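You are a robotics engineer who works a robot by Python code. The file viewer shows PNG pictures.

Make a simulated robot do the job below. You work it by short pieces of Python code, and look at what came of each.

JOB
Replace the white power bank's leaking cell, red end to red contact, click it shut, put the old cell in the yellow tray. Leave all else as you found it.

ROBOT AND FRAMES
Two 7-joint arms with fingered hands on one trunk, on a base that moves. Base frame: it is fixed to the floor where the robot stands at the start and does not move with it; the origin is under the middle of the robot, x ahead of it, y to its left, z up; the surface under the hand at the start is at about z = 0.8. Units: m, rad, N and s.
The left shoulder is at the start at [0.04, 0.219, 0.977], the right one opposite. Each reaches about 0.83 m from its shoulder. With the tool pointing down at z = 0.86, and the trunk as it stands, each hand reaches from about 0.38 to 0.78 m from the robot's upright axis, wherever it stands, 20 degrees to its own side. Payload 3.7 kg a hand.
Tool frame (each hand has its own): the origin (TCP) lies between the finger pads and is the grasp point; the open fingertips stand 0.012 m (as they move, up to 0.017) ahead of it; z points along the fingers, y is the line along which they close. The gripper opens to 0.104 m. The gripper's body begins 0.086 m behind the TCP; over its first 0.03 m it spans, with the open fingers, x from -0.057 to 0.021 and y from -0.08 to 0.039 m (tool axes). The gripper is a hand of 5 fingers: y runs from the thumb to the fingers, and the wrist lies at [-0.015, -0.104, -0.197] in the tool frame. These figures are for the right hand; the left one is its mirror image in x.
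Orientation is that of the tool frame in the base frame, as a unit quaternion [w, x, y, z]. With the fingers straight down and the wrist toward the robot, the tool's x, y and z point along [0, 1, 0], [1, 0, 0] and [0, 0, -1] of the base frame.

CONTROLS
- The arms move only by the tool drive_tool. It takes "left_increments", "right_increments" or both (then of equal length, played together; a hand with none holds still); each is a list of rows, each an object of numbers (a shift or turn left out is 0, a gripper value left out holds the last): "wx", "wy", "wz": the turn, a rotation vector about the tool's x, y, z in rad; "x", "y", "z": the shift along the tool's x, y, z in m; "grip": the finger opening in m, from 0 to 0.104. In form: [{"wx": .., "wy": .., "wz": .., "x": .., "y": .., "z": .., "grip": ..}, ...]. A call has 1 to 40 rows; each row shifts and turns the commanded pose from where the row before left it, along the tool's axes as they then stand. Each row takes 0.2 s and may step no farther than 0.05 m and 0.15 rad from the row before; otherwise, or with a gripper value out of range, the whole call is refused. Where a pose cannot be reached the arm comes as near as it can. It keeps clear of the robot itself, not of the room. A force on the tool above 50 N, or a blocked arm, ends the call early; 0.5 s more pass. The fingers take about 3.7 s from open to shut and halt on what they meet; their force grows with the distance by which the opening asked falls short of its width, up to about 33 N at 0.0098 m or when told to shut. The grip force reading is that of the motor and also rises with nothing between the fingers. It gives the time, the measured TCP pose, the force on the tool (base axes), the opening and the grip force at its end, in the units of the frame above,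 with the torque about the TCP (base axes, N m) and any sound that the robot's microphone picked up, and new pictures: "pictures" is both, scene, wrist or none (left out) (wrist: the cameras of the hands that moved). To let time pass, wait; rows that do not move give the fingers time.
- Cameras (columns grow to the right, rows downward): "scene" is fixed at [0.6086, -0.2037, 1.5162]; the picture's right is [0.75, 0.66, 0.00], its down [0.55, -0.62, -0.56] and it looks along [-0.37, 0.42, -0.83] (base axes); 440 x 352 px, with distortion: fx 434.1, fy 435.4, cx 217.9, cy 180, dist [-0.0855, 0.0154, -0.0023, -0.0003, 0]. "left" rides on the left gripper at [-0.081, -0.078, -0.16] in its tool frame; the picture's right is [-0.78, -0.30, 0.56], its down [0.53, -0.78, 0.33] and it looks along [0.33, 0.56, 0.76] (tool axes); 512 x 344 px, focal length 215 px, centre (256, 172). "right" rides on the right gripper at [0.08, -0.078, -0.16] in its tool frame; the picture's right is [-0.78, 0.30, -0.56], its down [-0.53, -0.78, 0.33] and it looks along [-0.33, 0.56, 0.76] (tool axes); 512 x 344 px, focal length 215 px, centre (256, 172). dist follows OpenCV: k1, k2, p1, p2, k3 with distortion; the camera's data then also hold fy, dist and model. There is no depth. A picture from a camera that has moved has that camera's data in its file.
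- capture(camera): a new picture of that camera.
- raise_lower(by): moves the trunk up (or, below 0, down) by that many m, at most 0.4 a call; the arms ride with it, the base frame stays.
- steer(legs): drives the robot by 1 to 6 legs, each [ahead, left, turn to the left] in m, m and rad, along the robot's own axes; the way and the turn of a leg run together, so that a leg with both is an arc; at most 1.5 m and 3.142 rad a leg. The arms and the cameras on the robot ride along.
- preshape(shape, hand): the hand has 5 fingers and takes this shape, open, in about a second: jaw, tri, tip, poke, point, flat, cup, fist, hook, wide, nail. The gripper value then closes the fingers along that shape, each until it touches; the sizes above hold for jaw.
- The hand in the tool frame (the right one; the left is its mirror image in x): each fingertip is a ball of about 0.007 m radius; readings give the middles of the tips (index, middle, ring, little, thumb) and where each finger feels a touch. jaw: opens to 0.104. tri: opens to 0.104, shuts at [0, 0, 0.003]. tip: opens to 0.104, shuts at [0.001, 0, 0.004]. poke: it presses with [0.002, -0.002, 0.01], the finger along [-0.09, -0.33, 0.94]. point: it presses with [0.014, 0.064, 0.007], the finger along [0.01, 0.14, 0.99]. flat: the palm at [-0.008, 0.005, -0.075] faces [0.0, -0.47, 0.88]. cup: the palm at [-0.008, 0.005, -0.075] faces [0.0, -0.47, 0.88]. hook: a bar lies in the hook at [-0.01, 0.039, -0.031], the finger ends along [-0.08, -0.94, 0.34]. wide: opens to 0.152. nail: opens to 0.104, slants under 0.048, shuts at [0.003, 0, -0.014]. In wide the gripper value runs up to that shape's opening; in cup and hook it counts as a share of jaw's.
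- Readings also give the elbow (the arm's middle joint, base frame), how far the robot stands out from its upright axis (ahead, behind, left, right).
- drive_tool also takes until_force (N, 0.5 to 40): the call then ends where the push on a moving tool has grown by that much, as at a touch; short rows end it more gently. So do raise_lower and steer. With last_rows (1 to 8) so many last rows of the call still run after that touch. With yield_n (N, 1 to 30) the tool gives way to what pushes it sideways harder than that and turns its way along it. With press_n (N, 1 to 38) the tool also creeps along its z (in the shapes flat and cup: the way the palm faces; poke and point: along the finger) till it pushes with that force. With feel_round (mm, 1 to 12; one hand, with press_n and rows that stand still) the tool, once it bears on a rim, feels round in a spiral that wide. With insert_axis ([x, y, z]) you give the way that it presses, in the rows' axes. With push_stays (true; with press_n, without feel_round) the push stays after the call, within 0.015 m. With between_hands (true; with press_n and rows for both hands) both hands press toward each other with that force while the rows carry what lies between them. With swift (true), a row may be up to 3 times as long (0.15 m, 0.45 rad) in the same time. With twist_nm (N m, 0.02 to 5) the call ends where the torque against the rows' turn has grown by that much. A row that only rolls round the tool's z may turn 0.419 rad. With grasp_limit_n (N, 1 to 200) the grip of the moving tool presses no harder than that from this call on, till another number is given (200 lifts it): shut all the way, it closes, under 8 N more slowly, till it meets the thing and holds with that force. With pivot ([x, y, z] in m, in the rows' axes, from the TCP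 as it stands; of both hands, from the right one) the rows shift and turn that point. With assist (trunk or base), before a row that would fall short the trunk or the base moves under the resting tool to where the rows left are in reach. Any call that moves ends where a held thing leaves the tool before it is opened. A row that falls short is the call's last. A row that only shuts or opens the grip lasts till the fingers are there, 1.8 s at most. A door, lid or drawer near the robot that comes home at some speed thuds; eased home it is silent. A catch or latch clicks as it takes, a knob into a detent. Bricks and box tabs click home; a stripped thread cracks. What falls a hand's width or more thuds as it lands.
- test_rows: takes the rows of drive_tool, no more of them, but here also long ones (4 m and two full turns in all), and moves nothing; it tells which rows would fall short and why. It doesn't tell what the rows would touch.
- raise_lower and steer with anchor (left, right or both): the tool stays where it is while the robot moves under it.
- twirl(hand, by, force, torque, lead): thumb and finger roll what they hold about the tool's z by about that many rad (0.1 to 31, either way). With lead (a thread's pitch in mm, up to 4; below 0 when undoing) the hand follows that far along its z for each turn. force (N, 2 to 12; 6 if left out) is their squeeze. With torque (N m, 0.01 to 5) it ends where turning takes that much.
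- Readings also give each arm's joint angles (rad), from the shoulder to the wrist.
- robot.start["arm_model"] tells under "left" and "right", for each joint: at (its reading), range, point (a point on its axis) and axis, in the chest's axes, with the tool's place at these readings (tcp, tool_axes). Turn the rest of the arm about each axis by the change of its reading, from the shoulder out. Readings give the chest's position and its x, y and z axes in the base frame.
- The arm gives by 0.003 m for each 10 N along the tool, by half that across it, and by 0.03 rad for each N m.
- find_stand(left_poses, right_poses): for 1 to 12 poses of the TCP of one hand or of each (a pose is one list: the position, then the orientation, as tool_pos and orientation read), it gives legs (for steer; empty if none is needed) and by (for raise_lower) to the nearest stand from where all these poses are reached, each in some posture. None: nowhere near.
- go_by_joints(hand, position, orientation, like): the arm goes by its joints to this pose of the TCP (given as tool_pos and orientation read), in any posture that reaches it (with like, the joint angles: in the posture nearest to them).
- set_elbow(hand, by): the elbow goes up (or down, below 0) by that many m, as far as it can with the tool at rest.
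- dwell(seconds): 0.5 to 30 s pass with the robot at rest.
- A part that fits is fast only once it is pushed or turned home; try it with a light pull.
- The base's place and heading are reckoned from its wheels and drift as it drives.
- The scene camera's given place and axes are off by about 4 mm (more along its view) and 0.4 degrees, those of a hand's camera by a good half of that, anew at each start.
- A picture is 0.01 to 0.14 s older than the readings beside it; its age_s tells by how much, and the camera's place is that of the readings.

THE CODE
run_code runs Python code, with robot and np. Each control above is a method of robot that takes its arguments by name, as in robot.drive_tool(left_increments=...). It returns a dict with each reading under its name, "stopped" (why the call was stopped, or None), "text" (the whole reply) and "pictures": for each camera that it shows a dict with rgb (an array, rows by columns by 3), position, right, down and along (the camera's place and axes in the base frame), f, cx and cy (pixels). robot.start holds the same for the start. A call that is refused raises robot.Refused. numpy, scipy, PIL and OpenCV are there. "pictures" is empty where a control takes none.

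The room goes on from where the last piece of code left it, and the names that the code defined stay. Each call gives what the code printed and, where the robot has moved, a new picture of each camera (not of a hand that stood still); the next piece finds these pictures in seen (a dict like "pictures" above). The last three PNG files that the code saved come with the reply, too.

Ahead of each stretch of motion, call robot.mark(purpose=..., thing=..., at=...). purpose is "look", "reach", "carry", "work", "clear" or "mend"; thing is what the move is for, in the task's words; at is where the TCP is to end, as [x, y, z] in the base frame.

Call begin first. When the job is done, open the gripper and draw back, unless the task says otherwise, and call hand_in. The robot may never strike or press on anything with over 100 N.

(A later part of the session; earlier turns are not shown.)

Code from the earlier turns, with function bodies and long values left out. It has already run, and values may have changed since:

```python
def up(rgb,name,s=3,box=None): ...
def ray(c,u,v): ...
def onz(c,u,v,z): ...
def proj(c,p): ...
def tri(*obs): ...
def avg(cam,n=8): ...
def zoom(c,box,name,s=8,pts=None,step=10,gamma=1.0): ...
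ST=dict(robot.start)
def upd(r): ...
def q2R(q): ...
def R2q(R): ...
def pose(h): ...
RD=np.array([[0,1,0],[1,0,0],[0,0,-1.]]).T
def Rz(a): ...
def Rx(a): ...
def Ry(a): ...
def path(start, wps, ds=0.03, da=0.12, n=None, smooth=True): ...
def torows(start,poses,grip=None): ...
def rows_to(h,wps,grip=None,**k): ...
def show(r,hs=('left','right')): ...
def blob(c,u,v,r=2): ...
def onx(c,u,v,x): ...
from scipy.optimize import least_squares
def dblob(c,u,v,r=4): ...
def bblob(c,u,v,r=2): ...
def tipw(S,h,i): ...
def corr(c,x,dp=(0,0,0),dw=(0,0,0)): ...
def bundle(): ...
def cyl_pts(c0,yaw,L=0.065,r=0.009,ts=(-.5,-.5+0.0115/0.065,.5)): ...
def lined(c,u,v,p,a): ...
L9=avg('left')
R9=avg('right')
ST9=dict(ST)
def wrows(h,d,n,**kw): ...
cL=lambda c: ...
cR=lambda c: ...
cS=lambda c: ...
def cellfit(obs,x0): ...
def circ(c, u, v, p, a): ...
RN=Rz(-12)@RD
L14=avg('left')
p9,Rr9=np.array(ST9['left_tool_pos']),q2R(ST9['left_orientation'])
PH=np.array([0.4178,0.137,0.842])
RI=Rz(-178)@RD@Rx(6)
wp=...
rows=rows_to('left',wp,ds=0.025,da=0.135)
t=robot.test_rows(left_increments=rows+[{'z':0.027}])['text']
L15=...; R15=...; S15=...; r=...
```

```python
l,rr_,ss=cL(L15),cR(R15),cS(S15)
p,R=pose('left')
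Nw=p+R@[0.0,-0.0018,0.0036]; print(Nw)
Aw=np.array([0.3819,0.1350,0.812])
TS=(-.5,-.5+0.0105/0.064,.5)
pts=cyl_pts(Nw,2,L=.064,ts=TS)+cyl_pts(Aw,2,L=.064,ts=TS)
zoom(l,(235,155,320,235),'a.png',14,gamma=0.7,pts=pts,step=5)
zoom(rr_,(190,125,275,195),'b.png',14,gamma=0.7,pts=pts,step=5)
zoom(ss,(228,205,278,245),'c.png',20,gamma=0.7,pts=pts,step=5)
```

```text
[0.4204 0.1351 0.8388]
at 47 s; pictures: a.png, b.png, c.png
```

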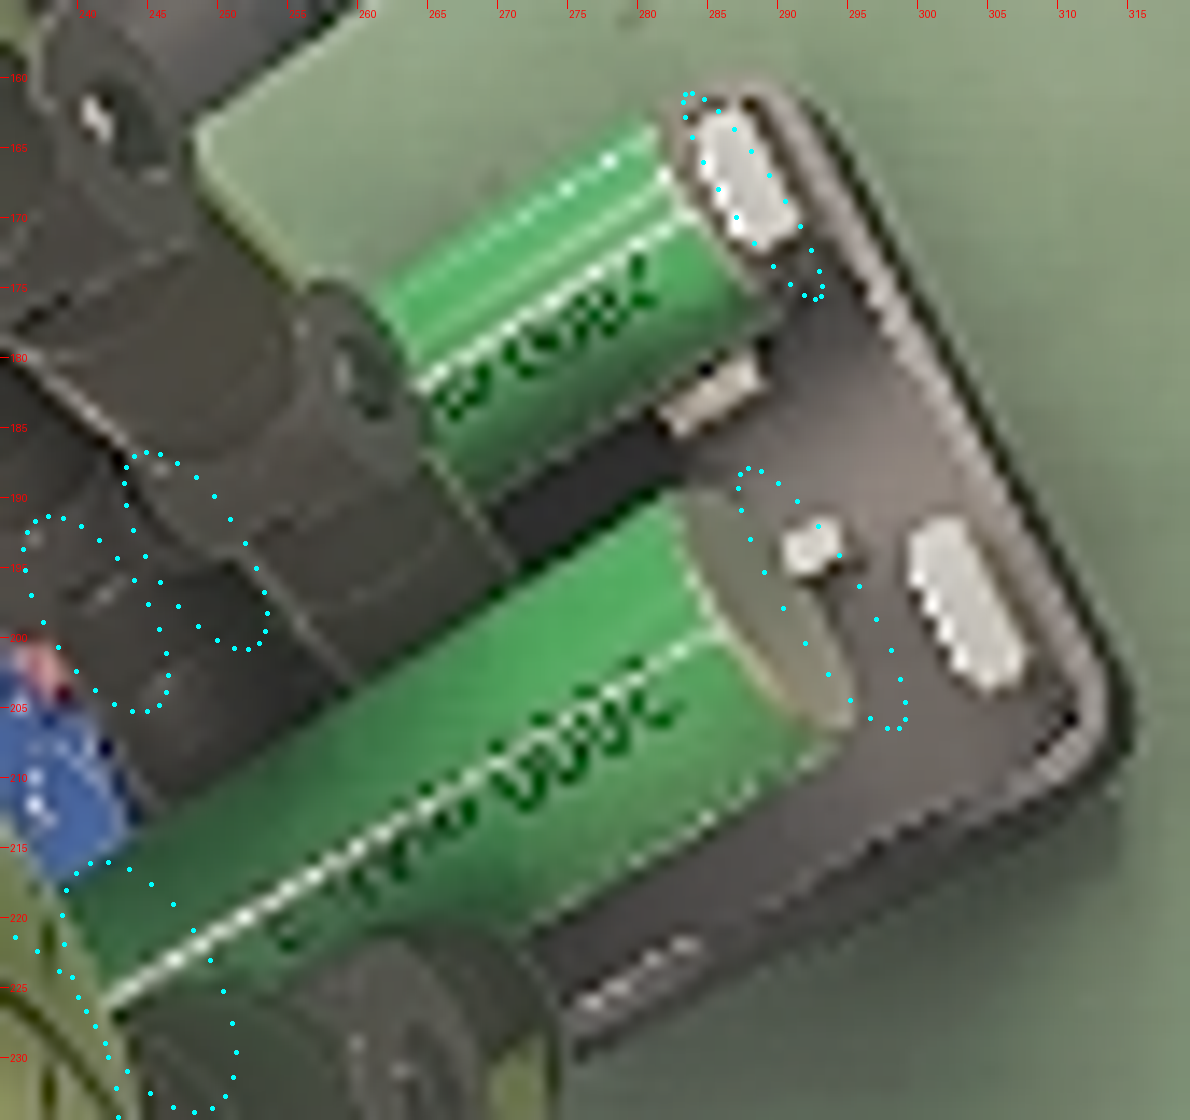

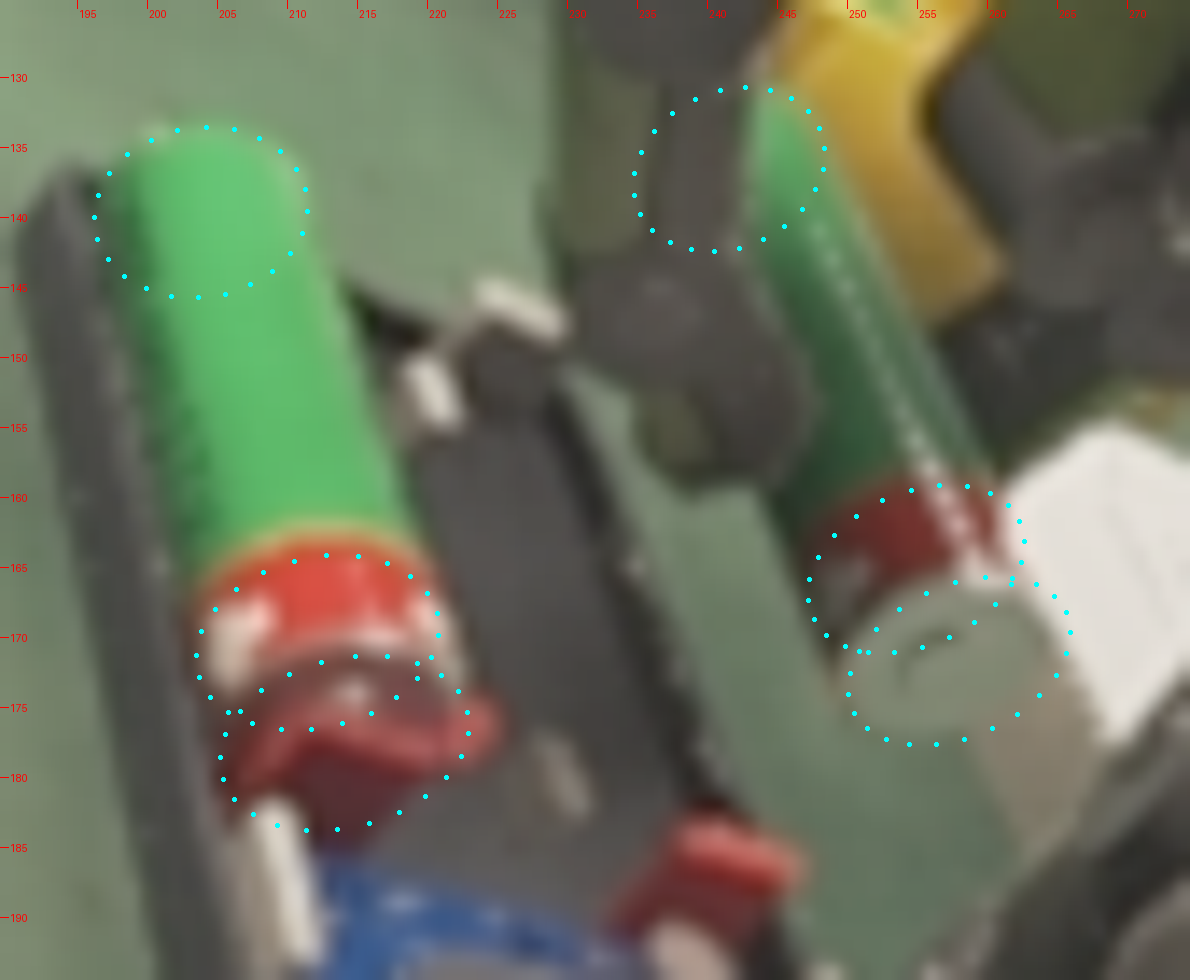

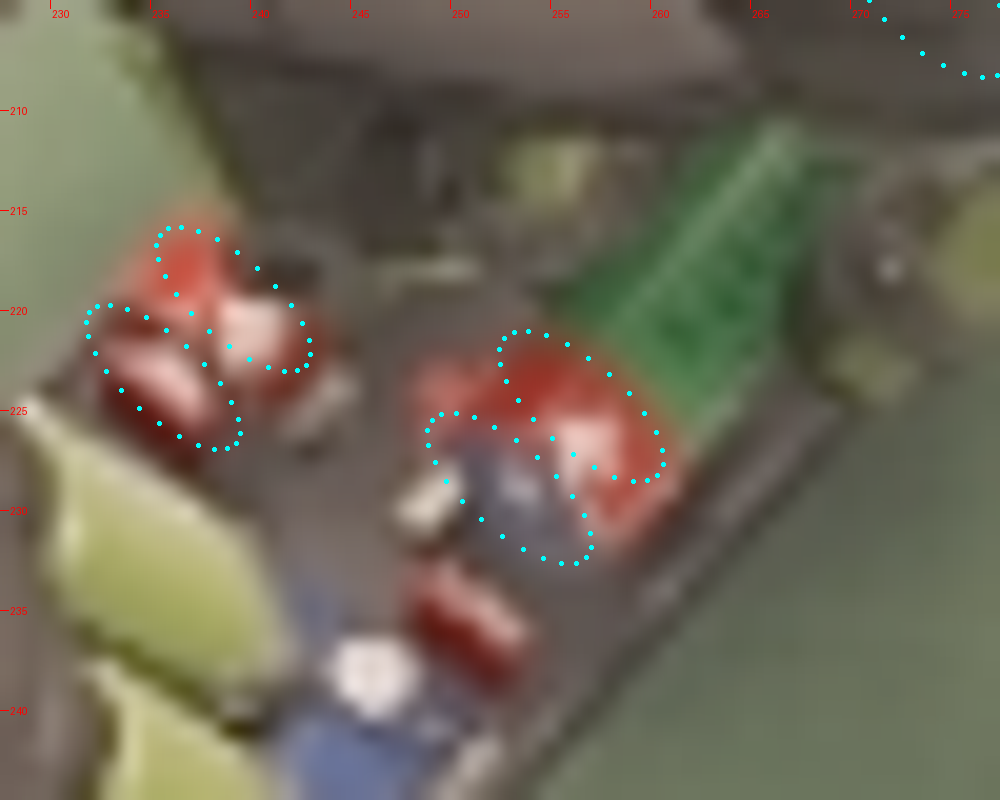

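```python
def circ2(c,u,v,p,a,rad,top=True):
    o,d=ray(c,u,v); b=np.cross(a,[0,0,1.]); b/=np.linalg.norm(b); n=np.cross(b,a)
    h=np.linspace(0,2*np.pi,721)[:,None]; N_=b*np.cos(h)+n*np.sin(h)
    Q=p+rad*N_-o; vis=(N_@d<0.1) if top else np.ones(len(h),bool)
    E=Q-(Q@d)[:,None]*d; D=np.linalg.norm(E,axis=1); D[~vis]=9; i=D.argmin(); return D[i]*np.sign(E[i]@a)
FE={'A':{'L':dict(s=[(280,163.2),(262,174.5),(288,178.5),(270,190)],n=[(281.3,164),(283.8,170),(287.7,175)]),
         'R':dict(s=[(211.5,139),(219,162),(196.5,141),(203.2,166)],b=[(212,162.3),(206,164.3),(218,163.8)],p=[(215,171),(209,173)],n=[(205,133.3)]),
         'S':dict(b=[(238,215.2)],p=[(235,220.3),(239,223.3)],s=[(234.5,217.3),(243,223.3)])},
    'N':{'L':dict(s=[(282,189.7),(260,203.3),(240,217),(293,208),(273,220.3)],n=[(283.3,192),(286.3,199.7),(290.5,205)]),
         'R':dict(s=[(248,134),(260,157.5),(243.5,159.5),(248.8,171)],b=[(251,160.3),(256,158.7)],p=[(250,170),(254,166),(258,165.3)],n=[(244.5,130.5)]),
         'S':dict(b=[(257,222),(261,225.7)],p=[(253,225.8),(256.7,229.3)],s=[(265,224),(260,231),(256,218.5)])}}
def f(x):
    cams={}
    for i,(k,c) in enumerate(zip('LRS',(l,rr_,ss))):
        d=dict(c); d['position']=c['position']+x[12+3*i:15+3*i]; cams[k]=d
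    Ln,band,rad=x[9:12]; R=[]
    for k,(p,a) in {'A':(x[0:3],Rz(x[3])@[0,1,0]),'N':(x[4:7],Rz(x[7])@Rx(x[8])@[0,1,0])}.items():
        for ck,F in FE[k].items():
            c=cams[ck]; sg={'L':4e-4,'R':5e-4,'S':8e-4}[ck]
            R+=[(lined(c,u,v,p,a)-rad)/sg for u,v in F.get('s',[])]
            for key,t in (('n',Ln/2),('p',-Ln/2),('b',-Ln/2+band)):
                R+=[circ2(c,u,v,p+a*t,a,rad)/sg for u,v in F.get(key,[])]
    R+=list(x[12:15]/0.001)+list(x[15:21]/0.002)+[(Ln-.0635)/.001,(x[2]-.812)/.001,(x[3]-2)/0.5]
    return R
x0=np.r_[Aw,2,Nw,2,0,.0635,.011,.0091,np.zeros(9)]
sc=np.full(21,1e-3); sc[[3,7,8]]=1
s=least_squares(f,x0,x_scale=sc,diff_step=None); x=s.x; print(s.cost,len(s.fun)); print('A',x[:4],'N',x[4:9],x[9:12],x[12:])
l2=dict(l); l2['position']=l['position']+x[12:15]
r2=dict(rr_); r2['position']=rr_['position']+x[15:18]
cB,e=tri((l2,303.5,197.6),(r2,226.7,146.5)); cA=onz(l2,287.8,167.3,cB[2]); print('neg contacts',cA,cB,e,np.linalg.norm(cB-cA),np.degrees(np.arctan2(*(cB-cA)[[1,0]])))
tgt=x[:3]+(cB-cA); print('target',tgt,'delta',tgt-x[4:7], 'by yaw',x[:3]+Rz(x[3])@[0.037,0,0]-x[4:7])
XF=x.copy()
```

```text
18.855989637651646 59
A [0.3825 0.1341 0.8126 2.1881] N [0.4206 0.1337 0.8395 3.0338 0.9777] [0.0628 0.0112 0.009 ] [ 0.0002  0.0009 -0.0007 -0.     -0.0029  0.0011 -0.0008 -0.0008 -0.0008]
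neg contacts [0.3811 0.1687 0.8146] [0.4162 0.1705 0.8146] [np.float64(0.0007620873071125733), np.float64(0.0007620873071126674)] 0.035114148065094185 2.8590405508408017
target [0.4176 0.1358 0.8126] delta [-0.003   0.0021 -0.0269] by yaw [-0.0011  0.0018 -0.0269]
at 47 s; pictures: none, as the robot has not moved
```

```python
p,R=pose('left'); RI2=Rx(-0.5)@Rz(-0.6)@R
PI=p+[-0.002,0.002,-0.0269]
robot.mark(purpose='carry',thing="new cell",at=PI.tolist())
r=upd(robot.drive_tool(left_increments=torows((p,R),[(p+[-0.001,0.001,-0.004],R),(PI+[0,0,0.018],RI2)]+[(PI+[0,0,z],RI2) for z in (0.014,0.011,0.008,0.006,0.004,0.002,0)]),until_force=4)); show(r)
L16=avg('left');R16=avg('right');S16=avg('scene');ST16=dict(ST)
zoom(L16,(220,140,330,250),'a.png',10,gamma=0.6)
zoom(R16,(180,115,280,215),'b.png',11,gamma=0.6)
```

```text
t 49.2 stopped stopped in row 8 (left hand): the force on the tool changed by as much as was asked; the commanded pose now lies on the row's line, as far along as the tool got
left_tool_pos: [0.4159, 0.1369, 0.8232]
left_orientation: [-0.033, 0.716, -0.696, 0.041]
left_wrist_force: [-0.2, 0.5, 0.6]
left_moment: [-0.01, 0.06, 0.02]
left_gripper_width: 0.0103
left_grasp_force: 18.2
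left_shape: tri
left_fingertips: [[-0.008, 0.0119, 0.0033], [0.0079, 0.0115, 0.0037], [0.0249, -0.0041, -0.066], [0.0374, -0.0059, -0.0709], [-0.0009, -0.0163, 0.0025]]
left_touch: [[-0.0097, 0.0073, 0.0037], [0.0082, 0.0069, 0.0043], -, -, [-0.0015, -0.0112, 0.0028]]
left_joint angles: [1.766, 0.522, -1.682, 1.508, 2.217, -1.836, -2.075]
left_elbow: [0.3199, 0.3587, 1.0305]
right_tool_pos: [0.4044, 0.052, 0.8298]
right_orientation: [0.05, 0.183, 0.951, 0.243]
right_wrist_force: [0.1, -0.8, 17.9]
right_still pressing with: 18
right_moment: [0.14, 0.0, 0.03]
right_gripper_width: 0.0002
right_grasp_force: 0.1
right_shape: poke
right_fingertips: [[0.0015, 0.0026, 0.0035], [-0.0094, -0.0041, -0.047], [-0.0252, -0.0067, -0.055], [-0.0362, -0.009, -0.0627], [0.0066, -0.0033, -0.0413]]
right_touch: [[0.0035, 0.0044, 0.0092], -, -, -, -]
right_joint angles: [1.215, 0.688, -1.251, 2.162, -2.084, 0.681, -2.794]
right_elbow: [0.2822, -0.4049, 0.8929]
left joints allow a turn about the tool's z of: [1.222, -5.061]
trunk travel left (down, up): [-0.213, 0.259]
stopped in row 8 (left hand): the force on the tool changed by as much as was asked; the commanded pose now lies on the row's line, as far along as the tool got
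at 49 s; pictures: scene, left, a.png, b.png
```

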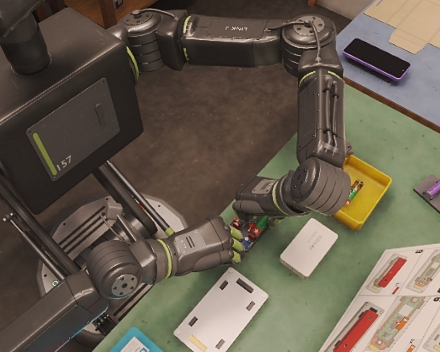

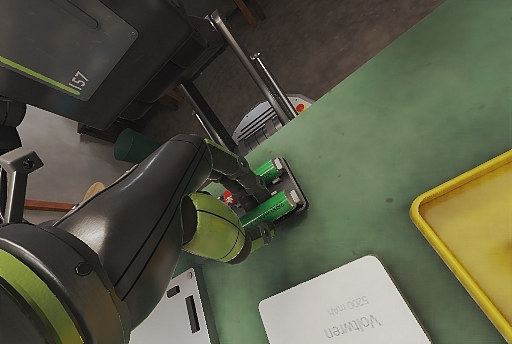

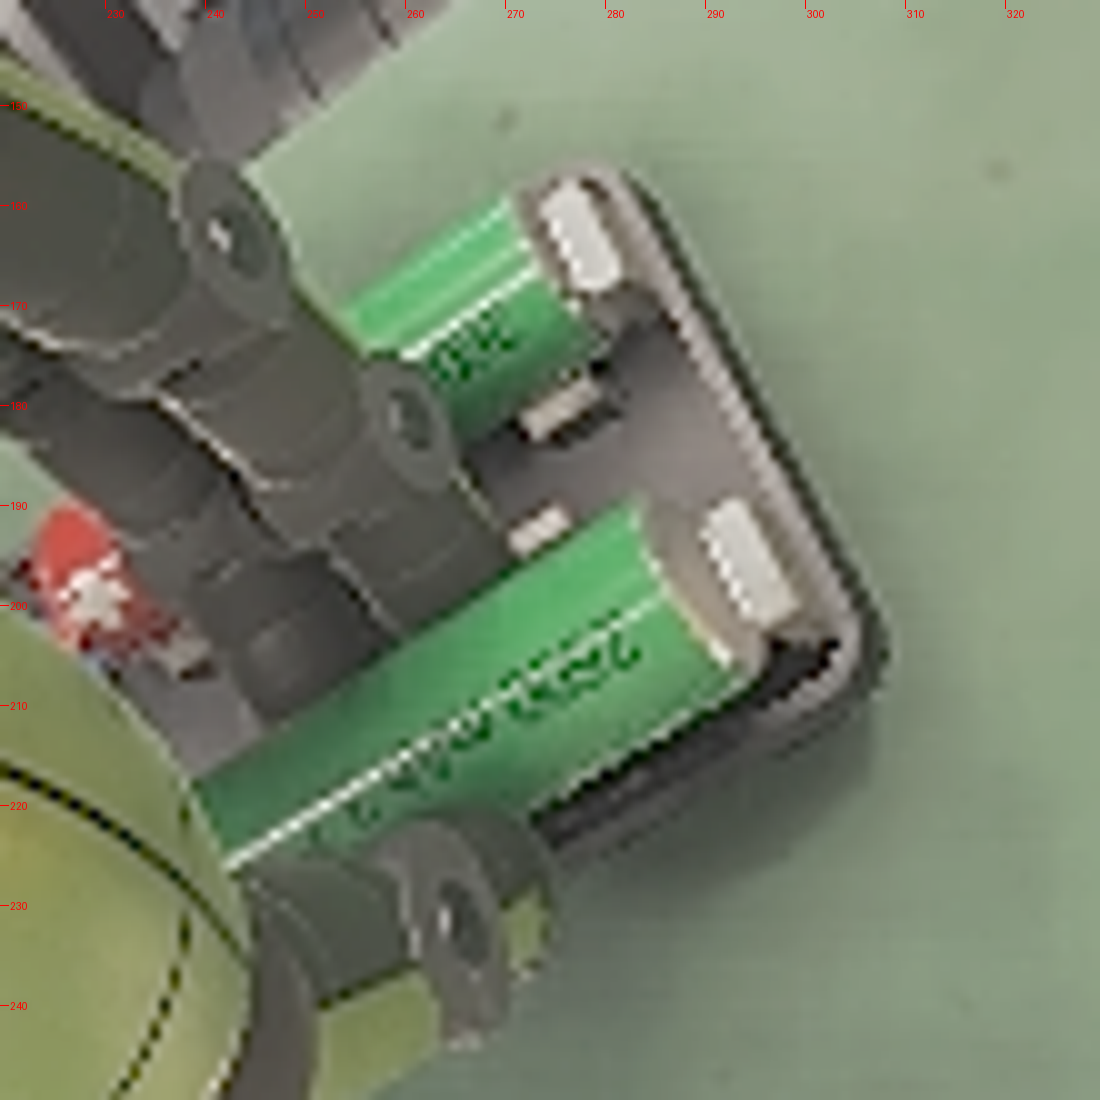

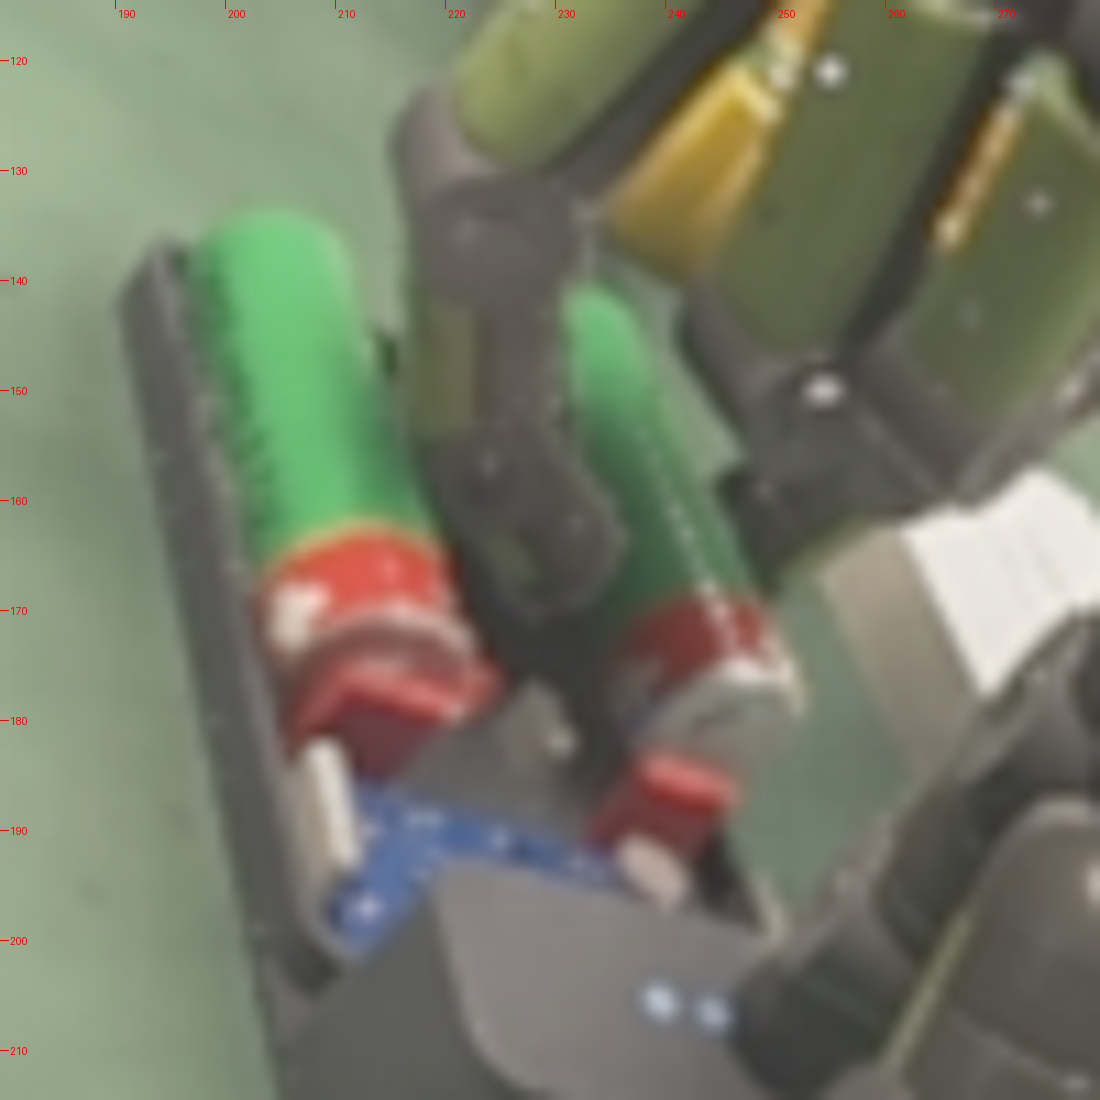

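```python
l6=cL(L16); l6['position']=l6['position']+XF[12:15]
r6=cR(R16); r6['position']=r6['position']+XF[15:18]
TS=(-.5,-.5+XF[10]/XF[9],.5)
Bw=XF[:3]+Rz(2.3)@[0.036,0,0]
pts=cyl_pts(Bw+[0,0,0.008],2.2,L=XF[9],ts=TS)+cyl_pts(XF[:3],2.2,L=XF[9],ts=TS)
zoom(l6,(245,150,315,230),'a.png',14,gamma=0.7,pts=pts,step=5)
zoom(r6,(190,125,265,200),'b.png',14,gamma=0.6,pts=pts,step=5)
zoom(cS(S16),(228,205,278,245),'c.png',20,gamma=0.7,step=5)
p,R=pose('left')
for i in (0,1,4): print(tipw(ST,'left',i)-XF[:3])
print(p+R@[0,0.0198,-0.0126]-XF[:3])
```

```text
[0.0217 0.0104 0.006 ]
[ 0.0226 -0.0054  0.0058]
[0.0498 0.0042 0.0098]
[0.0124 0.0024 0.0211]
at 49 s; pictures: a.png, b.png, c.png
```

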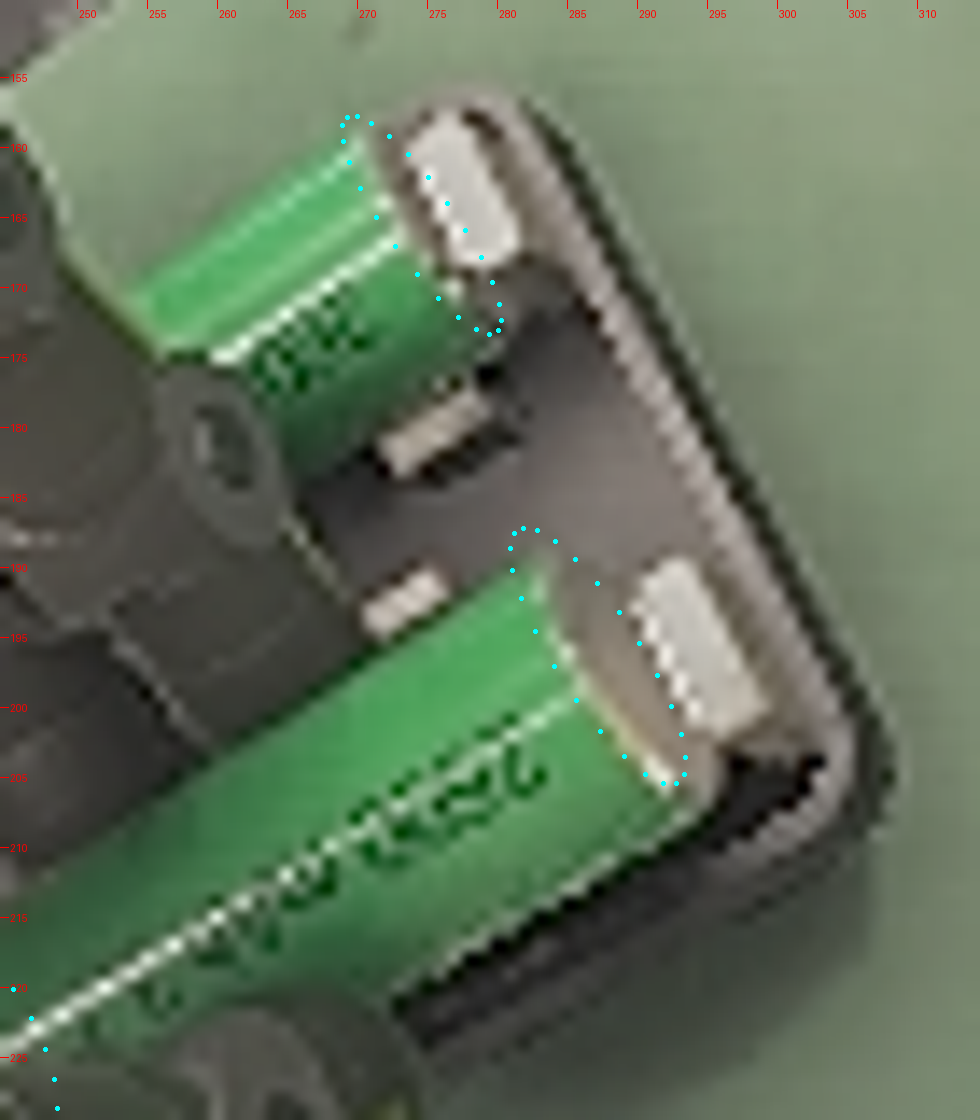

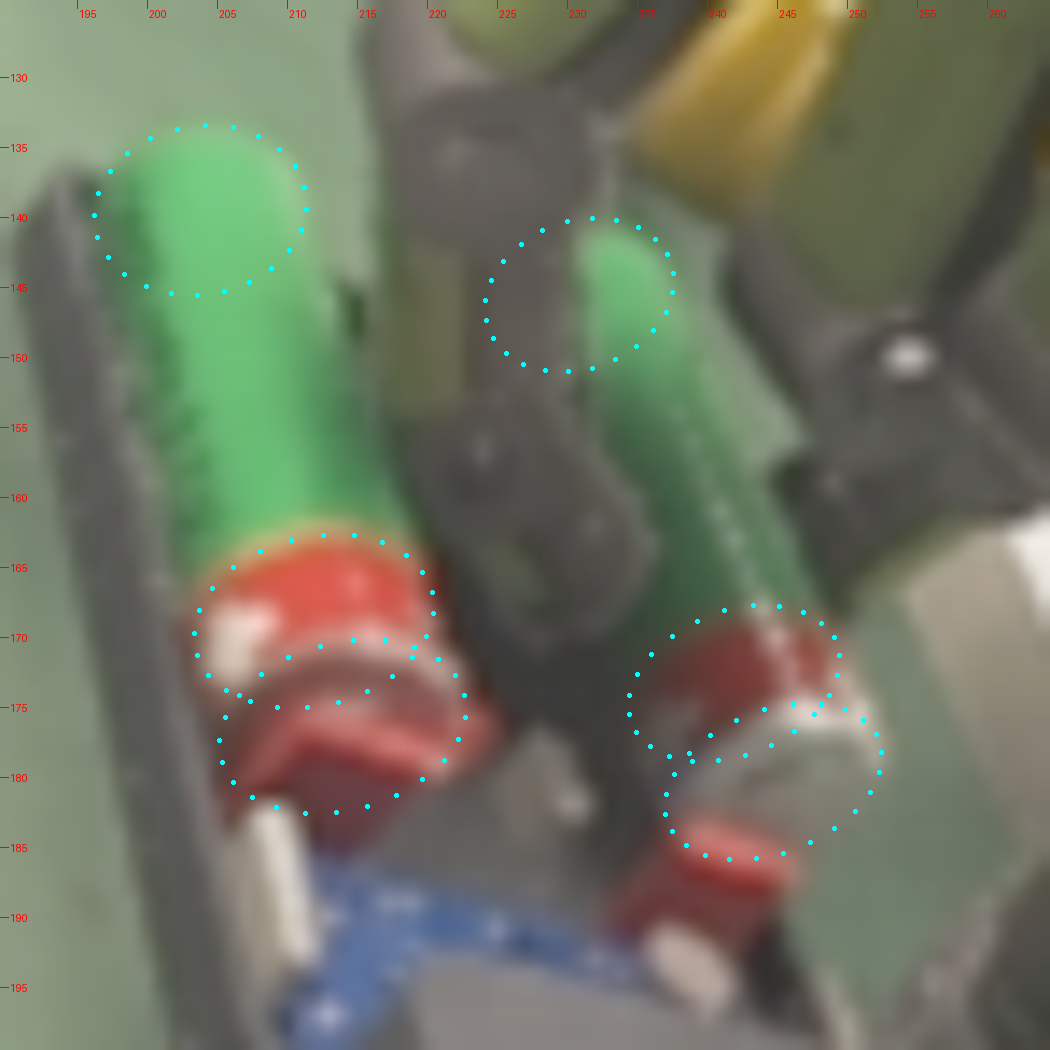

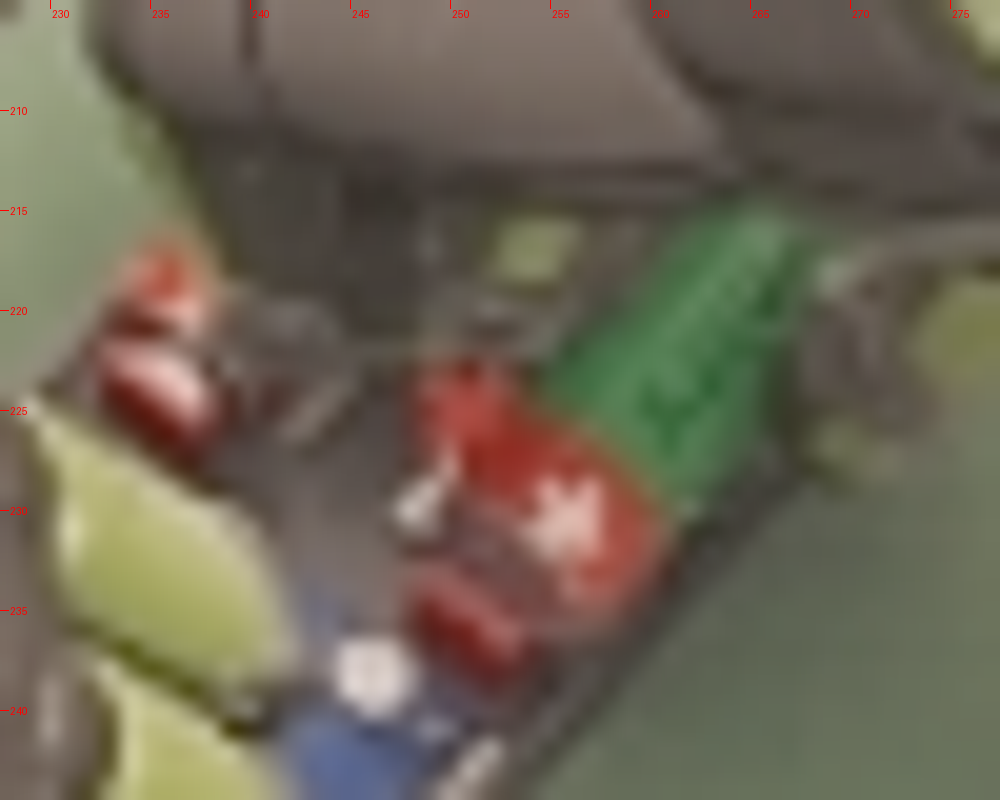

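```python
robot.mark(purpose='work',thing="new cell (press it home)",at=PI.tolist())
ax=(pose('left')[1].T@[0,0,-1.]).tolist()
r=upd(robot.drive_tool(left_increments=wrows('left',[-0.0005,0.0004,0],1)+[{'z':0}]*4,press_n=9,insert_axis=ax)); show(r)
L17=avg('left');R17=avg('right');S17=avg('scene');ST17=dict(ST)
def look(Lc,Rc,dz=0):
    l6=cL(Lc); l6['position']=l6['position']+XF[12:15]
    r6=cR(Rc); r6['position']=r6['position']+XF[15:18]
    pts=cyl_pts(Bw+[0,0,dz],2.2,L=XF[9],ts=TS)+cyl_pts(XF[:3],2.2,L=XF[9],ts=TS)
    zoom(l6,(225,145,315,245),'a.png',11,gamma=0.7,pts=pts,step=5)
    zoom(r6,(185,120,270,205),'b.png',13,gamma=0.6,pts=pts,step=5)
look(L17,R17)
```

```text
t 50.3 stopped None
left_tool_pos: [0.416, 0.1379, 0.8224]
left_orientation: [-0.031, 0.717, -0.695, 0.043]
left_wrist_force: [2.3, 0.1, 7.8]
left_mean force: [1.85, 0.22, 8.51]
left_moment: [-0.07, 0.2, -0.03]
left_gripper_width: 0.0105
left_grasp_force: 18.4
left_shape: tri
left_fingertips: [[-0.008, 0.0119, 0.0033], [0.0079, 0.0115, 0.0037], [0.0249, -0.0041, -0.066], [0.0374, -0.0059, -0.0709], [-0.0009, -0.0163, 0.0025]]
left_touch: [[-0.0084, 0.0065, 0.0044], [0.0077, 0.0065, 0.0043], -, -, [-0.0018, -0.0105, 0.0031]]
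left_joint angles: [1.763, 0.525, -1.679, 1.51, 2.217, -1.836, -2.077]
left_elbow: [0.3166, 0.3611, 1.0287]
right_tool_pos: [0.4042, 0.0519, 0.8298]
right_orientation: [0.05, 0.183, 0.951, 0.244]
right_wrist_force: [-0.2, -0.5, 18.0]
right_mean force: [0.14, -1.01, 17.86]
right_still pressing with: 18
right_moment: [0.15, 0.0, 0.01]
right_gripper_width: 0.0002
right_grasp_force: 0.0
right_shape: poke
right_fingertips: [[0.0024, 0.0032, 0.0041], [-0.0094, -0.0041, -0.047], [-0.0252, -0.0067, -0.055], [-0.0362, -0.009, -0.0627], [0.0066, -0.0033, -0.0413]]
right_touch: [[0.0033, 0.0038, 0.0087], -, -, -, -]
right_joint angles: [1.215, 0.686, -1.251, 2.162, -2.084, 0.681, -2.793]
right_elbow: [0.2822, -0.4049, 0.8929]
left joints allow a turn about the tool's z of: [1.222, -5.061]
trunk travel left (down, up): [-0.213, 0.259]
at 50 s; pictures: scene, a.png, b.png
```

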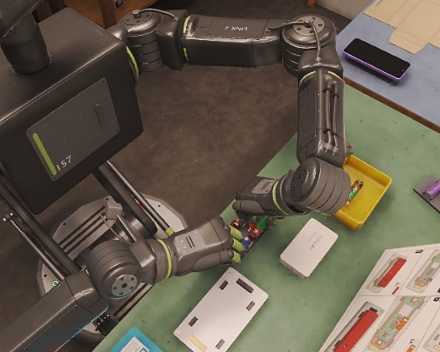

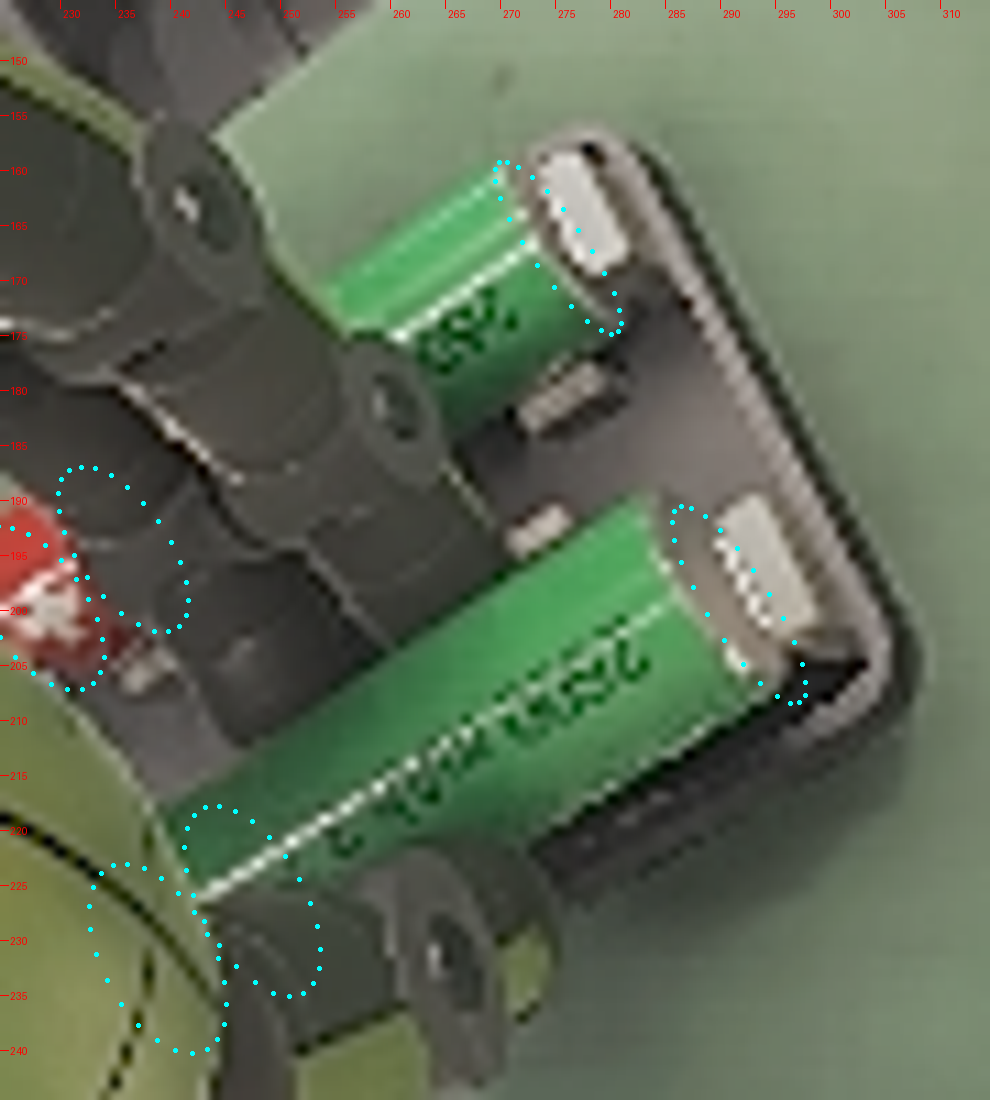

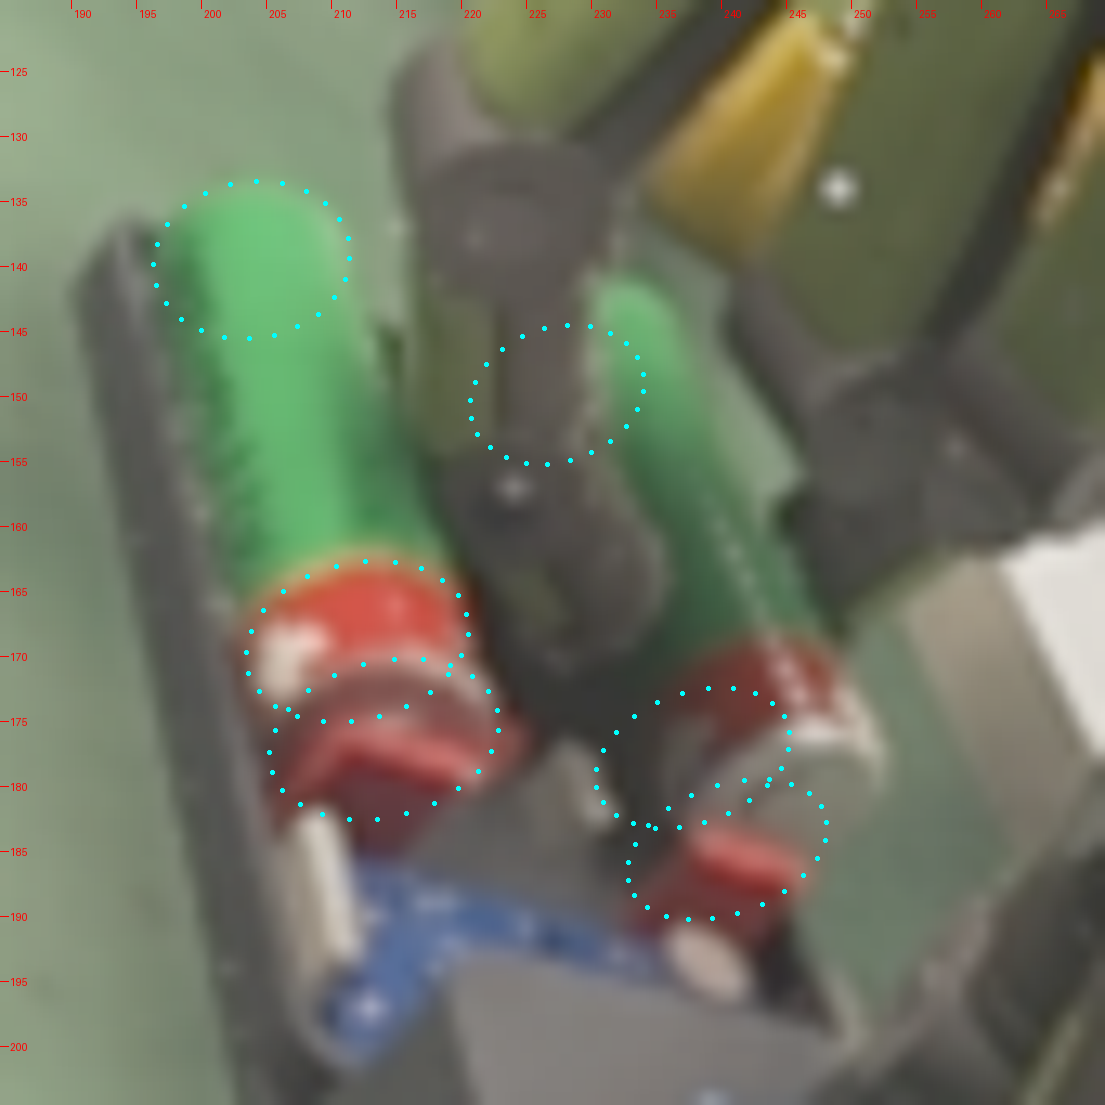

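```python
p,R=pose('left'); cc=np.array([0,-0.002,0.0036]); cw=p+R@cc
ps=[]
for ang,dz in [(-3,0.0008),(-6,0.0005),(-9,-0.0005),(-12,-0.0015),(-12,-0.003),(-12,-0.0045),(-12,-0.006)]:
    Rn=R@Rx(ang); ps.append((cw+[0,0,dz]-Rn@cc,Rn))
rows=torows((p,R),ps)
print(robot.test_rows(left_increments=rows)['text'])
r=upd(robot.drive_tool(left_increments=rows[:3])); show(r,('left',))
r=upd(robot.drive_tool(left_increments=rows[3:],until_force=5)); show(r)
L18=avg('left');R18=avg('right');ST18=dict(ST)
look(L18,R18)
```

```text
every row is in reach
left fingertips at the last pose, as now bent (base frame): [[0.404, 0.147, 0.81], [0.406, 0.13, 0.811], [0.429, 0.114, 0.878], [0.43, 0.103, 0.884], [0.433, 0.14, 0.809]]
t 51.2 stopped None
left_tool_pos: [0.4162, 0.1382, 0.8209]
left_orientation: [0.022, 0.716, -0.697, -0.011]
left_wrist_force: [1.0, -0.2, 4.4]
left_moment: [0.03, -0.01, -0.05]
left_gripper_width: 0.0106
left_grasp_force: 17.7
left_shape: tri
left_fingertips: [[-0.008, 0.0119, 0.0033], [0.0079, 0.0115, 0.0037], [0.0249, -0.0041, -0.066], [0.0374, -0.0059, -0.0709], [-0.0009, -0.0163, 0.0025]]
left_touch: [[-0.0097, 0.0067, 0.004], [0.0082, 0.0067, 0.0036], -, -, [-0.0014, -0.011, 0.0024]]
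left_joint angles: [1.716, 0.466, -1.679, 1.361, 2.292, -1.946, -2.122]
left_elbow: [0.328, 0.3409, 1.0145]
left joints allow a turn about the tool's z of: [1.047, -5.411]
trunk travel left (down, up): [-0.212, 0.259]
t 52.8 stopped stopped in row 4 (left hand): the force on the tool changed by as much as was asked; the commanded pose now lies on the row's line, as far along as the tool got
left_tool_pos: [0.4171, 0.1369, 0.8174]
left_orientation: [0.04, 0.716, -0.696, -0.032]
left_wrist_force: [0.1, 0.8, 2.0]
left_moment: [-0.02, -0.03, -0.01]
left_gripper_width: 0.0106
left_grasp_force: 18.0
left_shape: tri
left_fingertips: [[-0.008, 0.0119, 0.0033], [0.0085, 0.0123, 0.0041], [0.0249, -0.0041, -0.066], [0.0374, -0.0059, -0.0709], [-0.0011, -0.0149, 0.0034]]
left_touch: [[-0.0089, 0.0087, 0.0042], [0.0073, 0.0068, 0.0042], -, -, [-0.0011, -0.0117, 0.0042]]
left_joint angles: [1.691, 0.44, -1.679, 1.299, 2.311, -1.99, -2.136]
left_elbow: [0.3354, 0.3364, 1.0098]
right_tool_pos: [0.4044, 0.052, 0.8299]
right_orientation: [0.05, 0.183, 0.951, 0.244]
right_wrist_force: [-0.3, -1.0, 18.7]
right_still pressing with: 18
right_moment: [0.15, -0.01, 0.0]
right_gripper_width: 0.0002
right_grasp_force: 0.1
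right_shape: poke
right_fingertips: [[0.0021, 0.0021, 0.0043], [-0.0094, -0.0041, -0.047], [-0.0252, -0.0067, -0.055], [-0.0362, -0.009, -0.0627], [0.0066, -0.0033, -0.0413]]
right_touch: [[0.0037, 0.0035, 0.0092], -, -, -, -]
right_joint angles: [1.215, 0.686, -1.251, 2.162, -2.084, 0.681, -2.793]
right_elbow: [0.2847, -0.4048, 0.8917]
left joints allow a turn about the tool's z of: [0.873, -5.411]
trunk travel left (down, up): [-0.213, 0.259]
heard: snap
stopped in row 4 (left hand): the force on the tool changed by as much as was asked; the commanded pose now lies on the row's line, as far along as the tool got
at 53 s; pictures: scene, left, a.png, b.png
```

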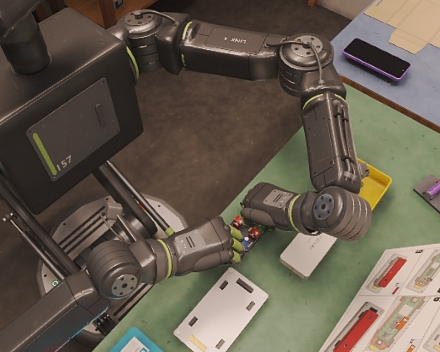

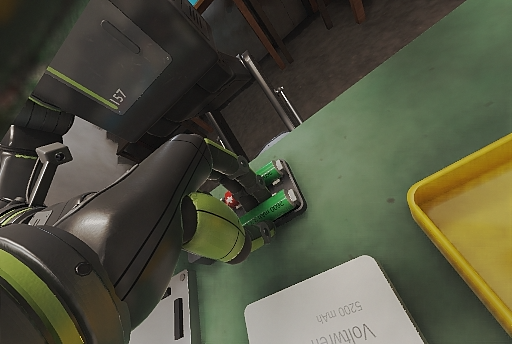

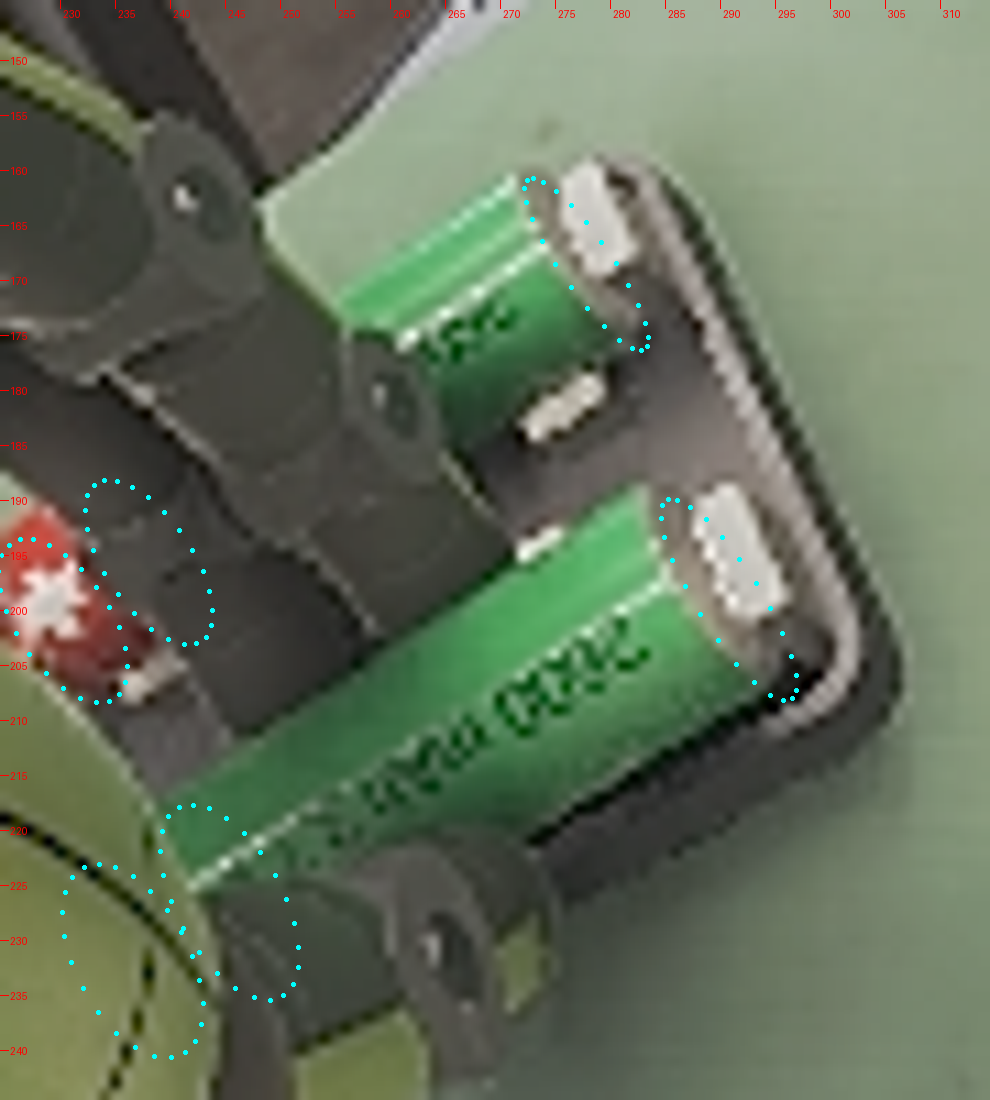

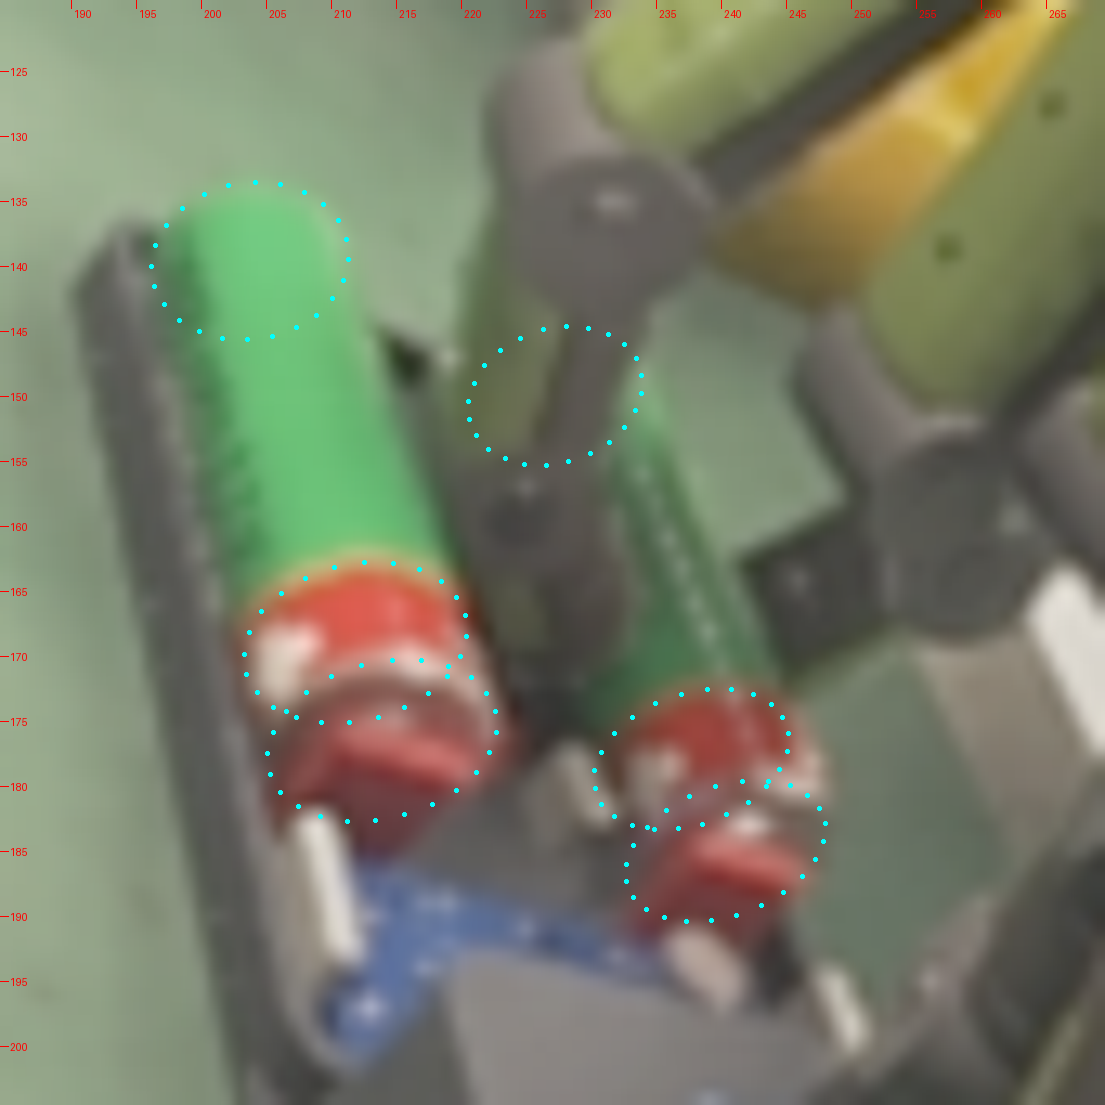

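```python
robot.mark(purpose='work',thing="new cell (light pull to check it)",at=(pose('left')[0]+[0,0,0.001]).tolist())
r=upd(robot.drive_tool(left_increments=wrows('left',[0,0,0.0014],2)+[{'z':0}]*3)); show(r)
L19=avg('left');R19=avg('right');ST19=dict(ST)
look(L19,R19)
```

```text
t 53.8 stopped None
left_tool_pos: [0.4168, 0.1371, 0.8176]
left_orientation: [0.04, 0.716, -0.696, -0.032]
left_wrist_force: [0.7, -0.7, -1.1]
left_mean force: [0.72, -0.38, -0.83]
left_moment: [0.0, -0.03, 0.02]
left_gripper_width: 0.0105
left_grasp_force: 17.9
left_shape: tri
left_fingertips: [[-0.008, 0.0119, 0.0033], [0.0085, 0.0123, 0.0041], [0.0249, -0.0041, -0.066], [0.0374, -0.0059, -0.0709], [-0.0011, -0.0149, 0.0034]]
left_touch: [[-0.0096, 0.0072, 0.0032], [0.0079, 0.0073, 0.004], -, -, [-0.0012, -0.0109, 0.0039]]
left_joint angles: [1.721, 0.438, -1.73, 1.302, 2.339, -1.967, -2.157]
left_elbow: [0.3352, 0.3347, 1.0167]
right_tool_pos: [0.4044, 0.052, 0.8299]
right_orientation: [0.05, 0.183, 0.951, 0.244]
right_wrist_force: [-1.1, -0.7, 18.1]
right_mean force: [-0.72, -0.59, 17.95]
right_still pressing with: 18
right_moment: [0.12, 0.01, -0.01]
right_gripper_width: 0.0002
right_grasp_force: 0.1
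right_shape: poke
right_fingertips: [[0.0021, 0.0021, 0.0043], [-0.0094, -0.0041, -0.047], [-0.0252, -0.0067, -0.055], [-0.0362, -0.009, -0.0627], [0.0066, -0.0033, -0.0413]]
right_touch: [[0.0027, 0.0033, 0.0089], -, -, -, -]
right_joint angles: [1.215, 0.686, -1.251, 2.162, -2.084, 0.681, -2.794]
right_elbow: [0.2815, -0.4049, 0.8927]
left joints allow a turn about the tool's z of: [0.873, -5.411]
trunk travel left (down, up): [-0.213, 0.259]
at 54 s; pictures: scene, a.png, b.png
```

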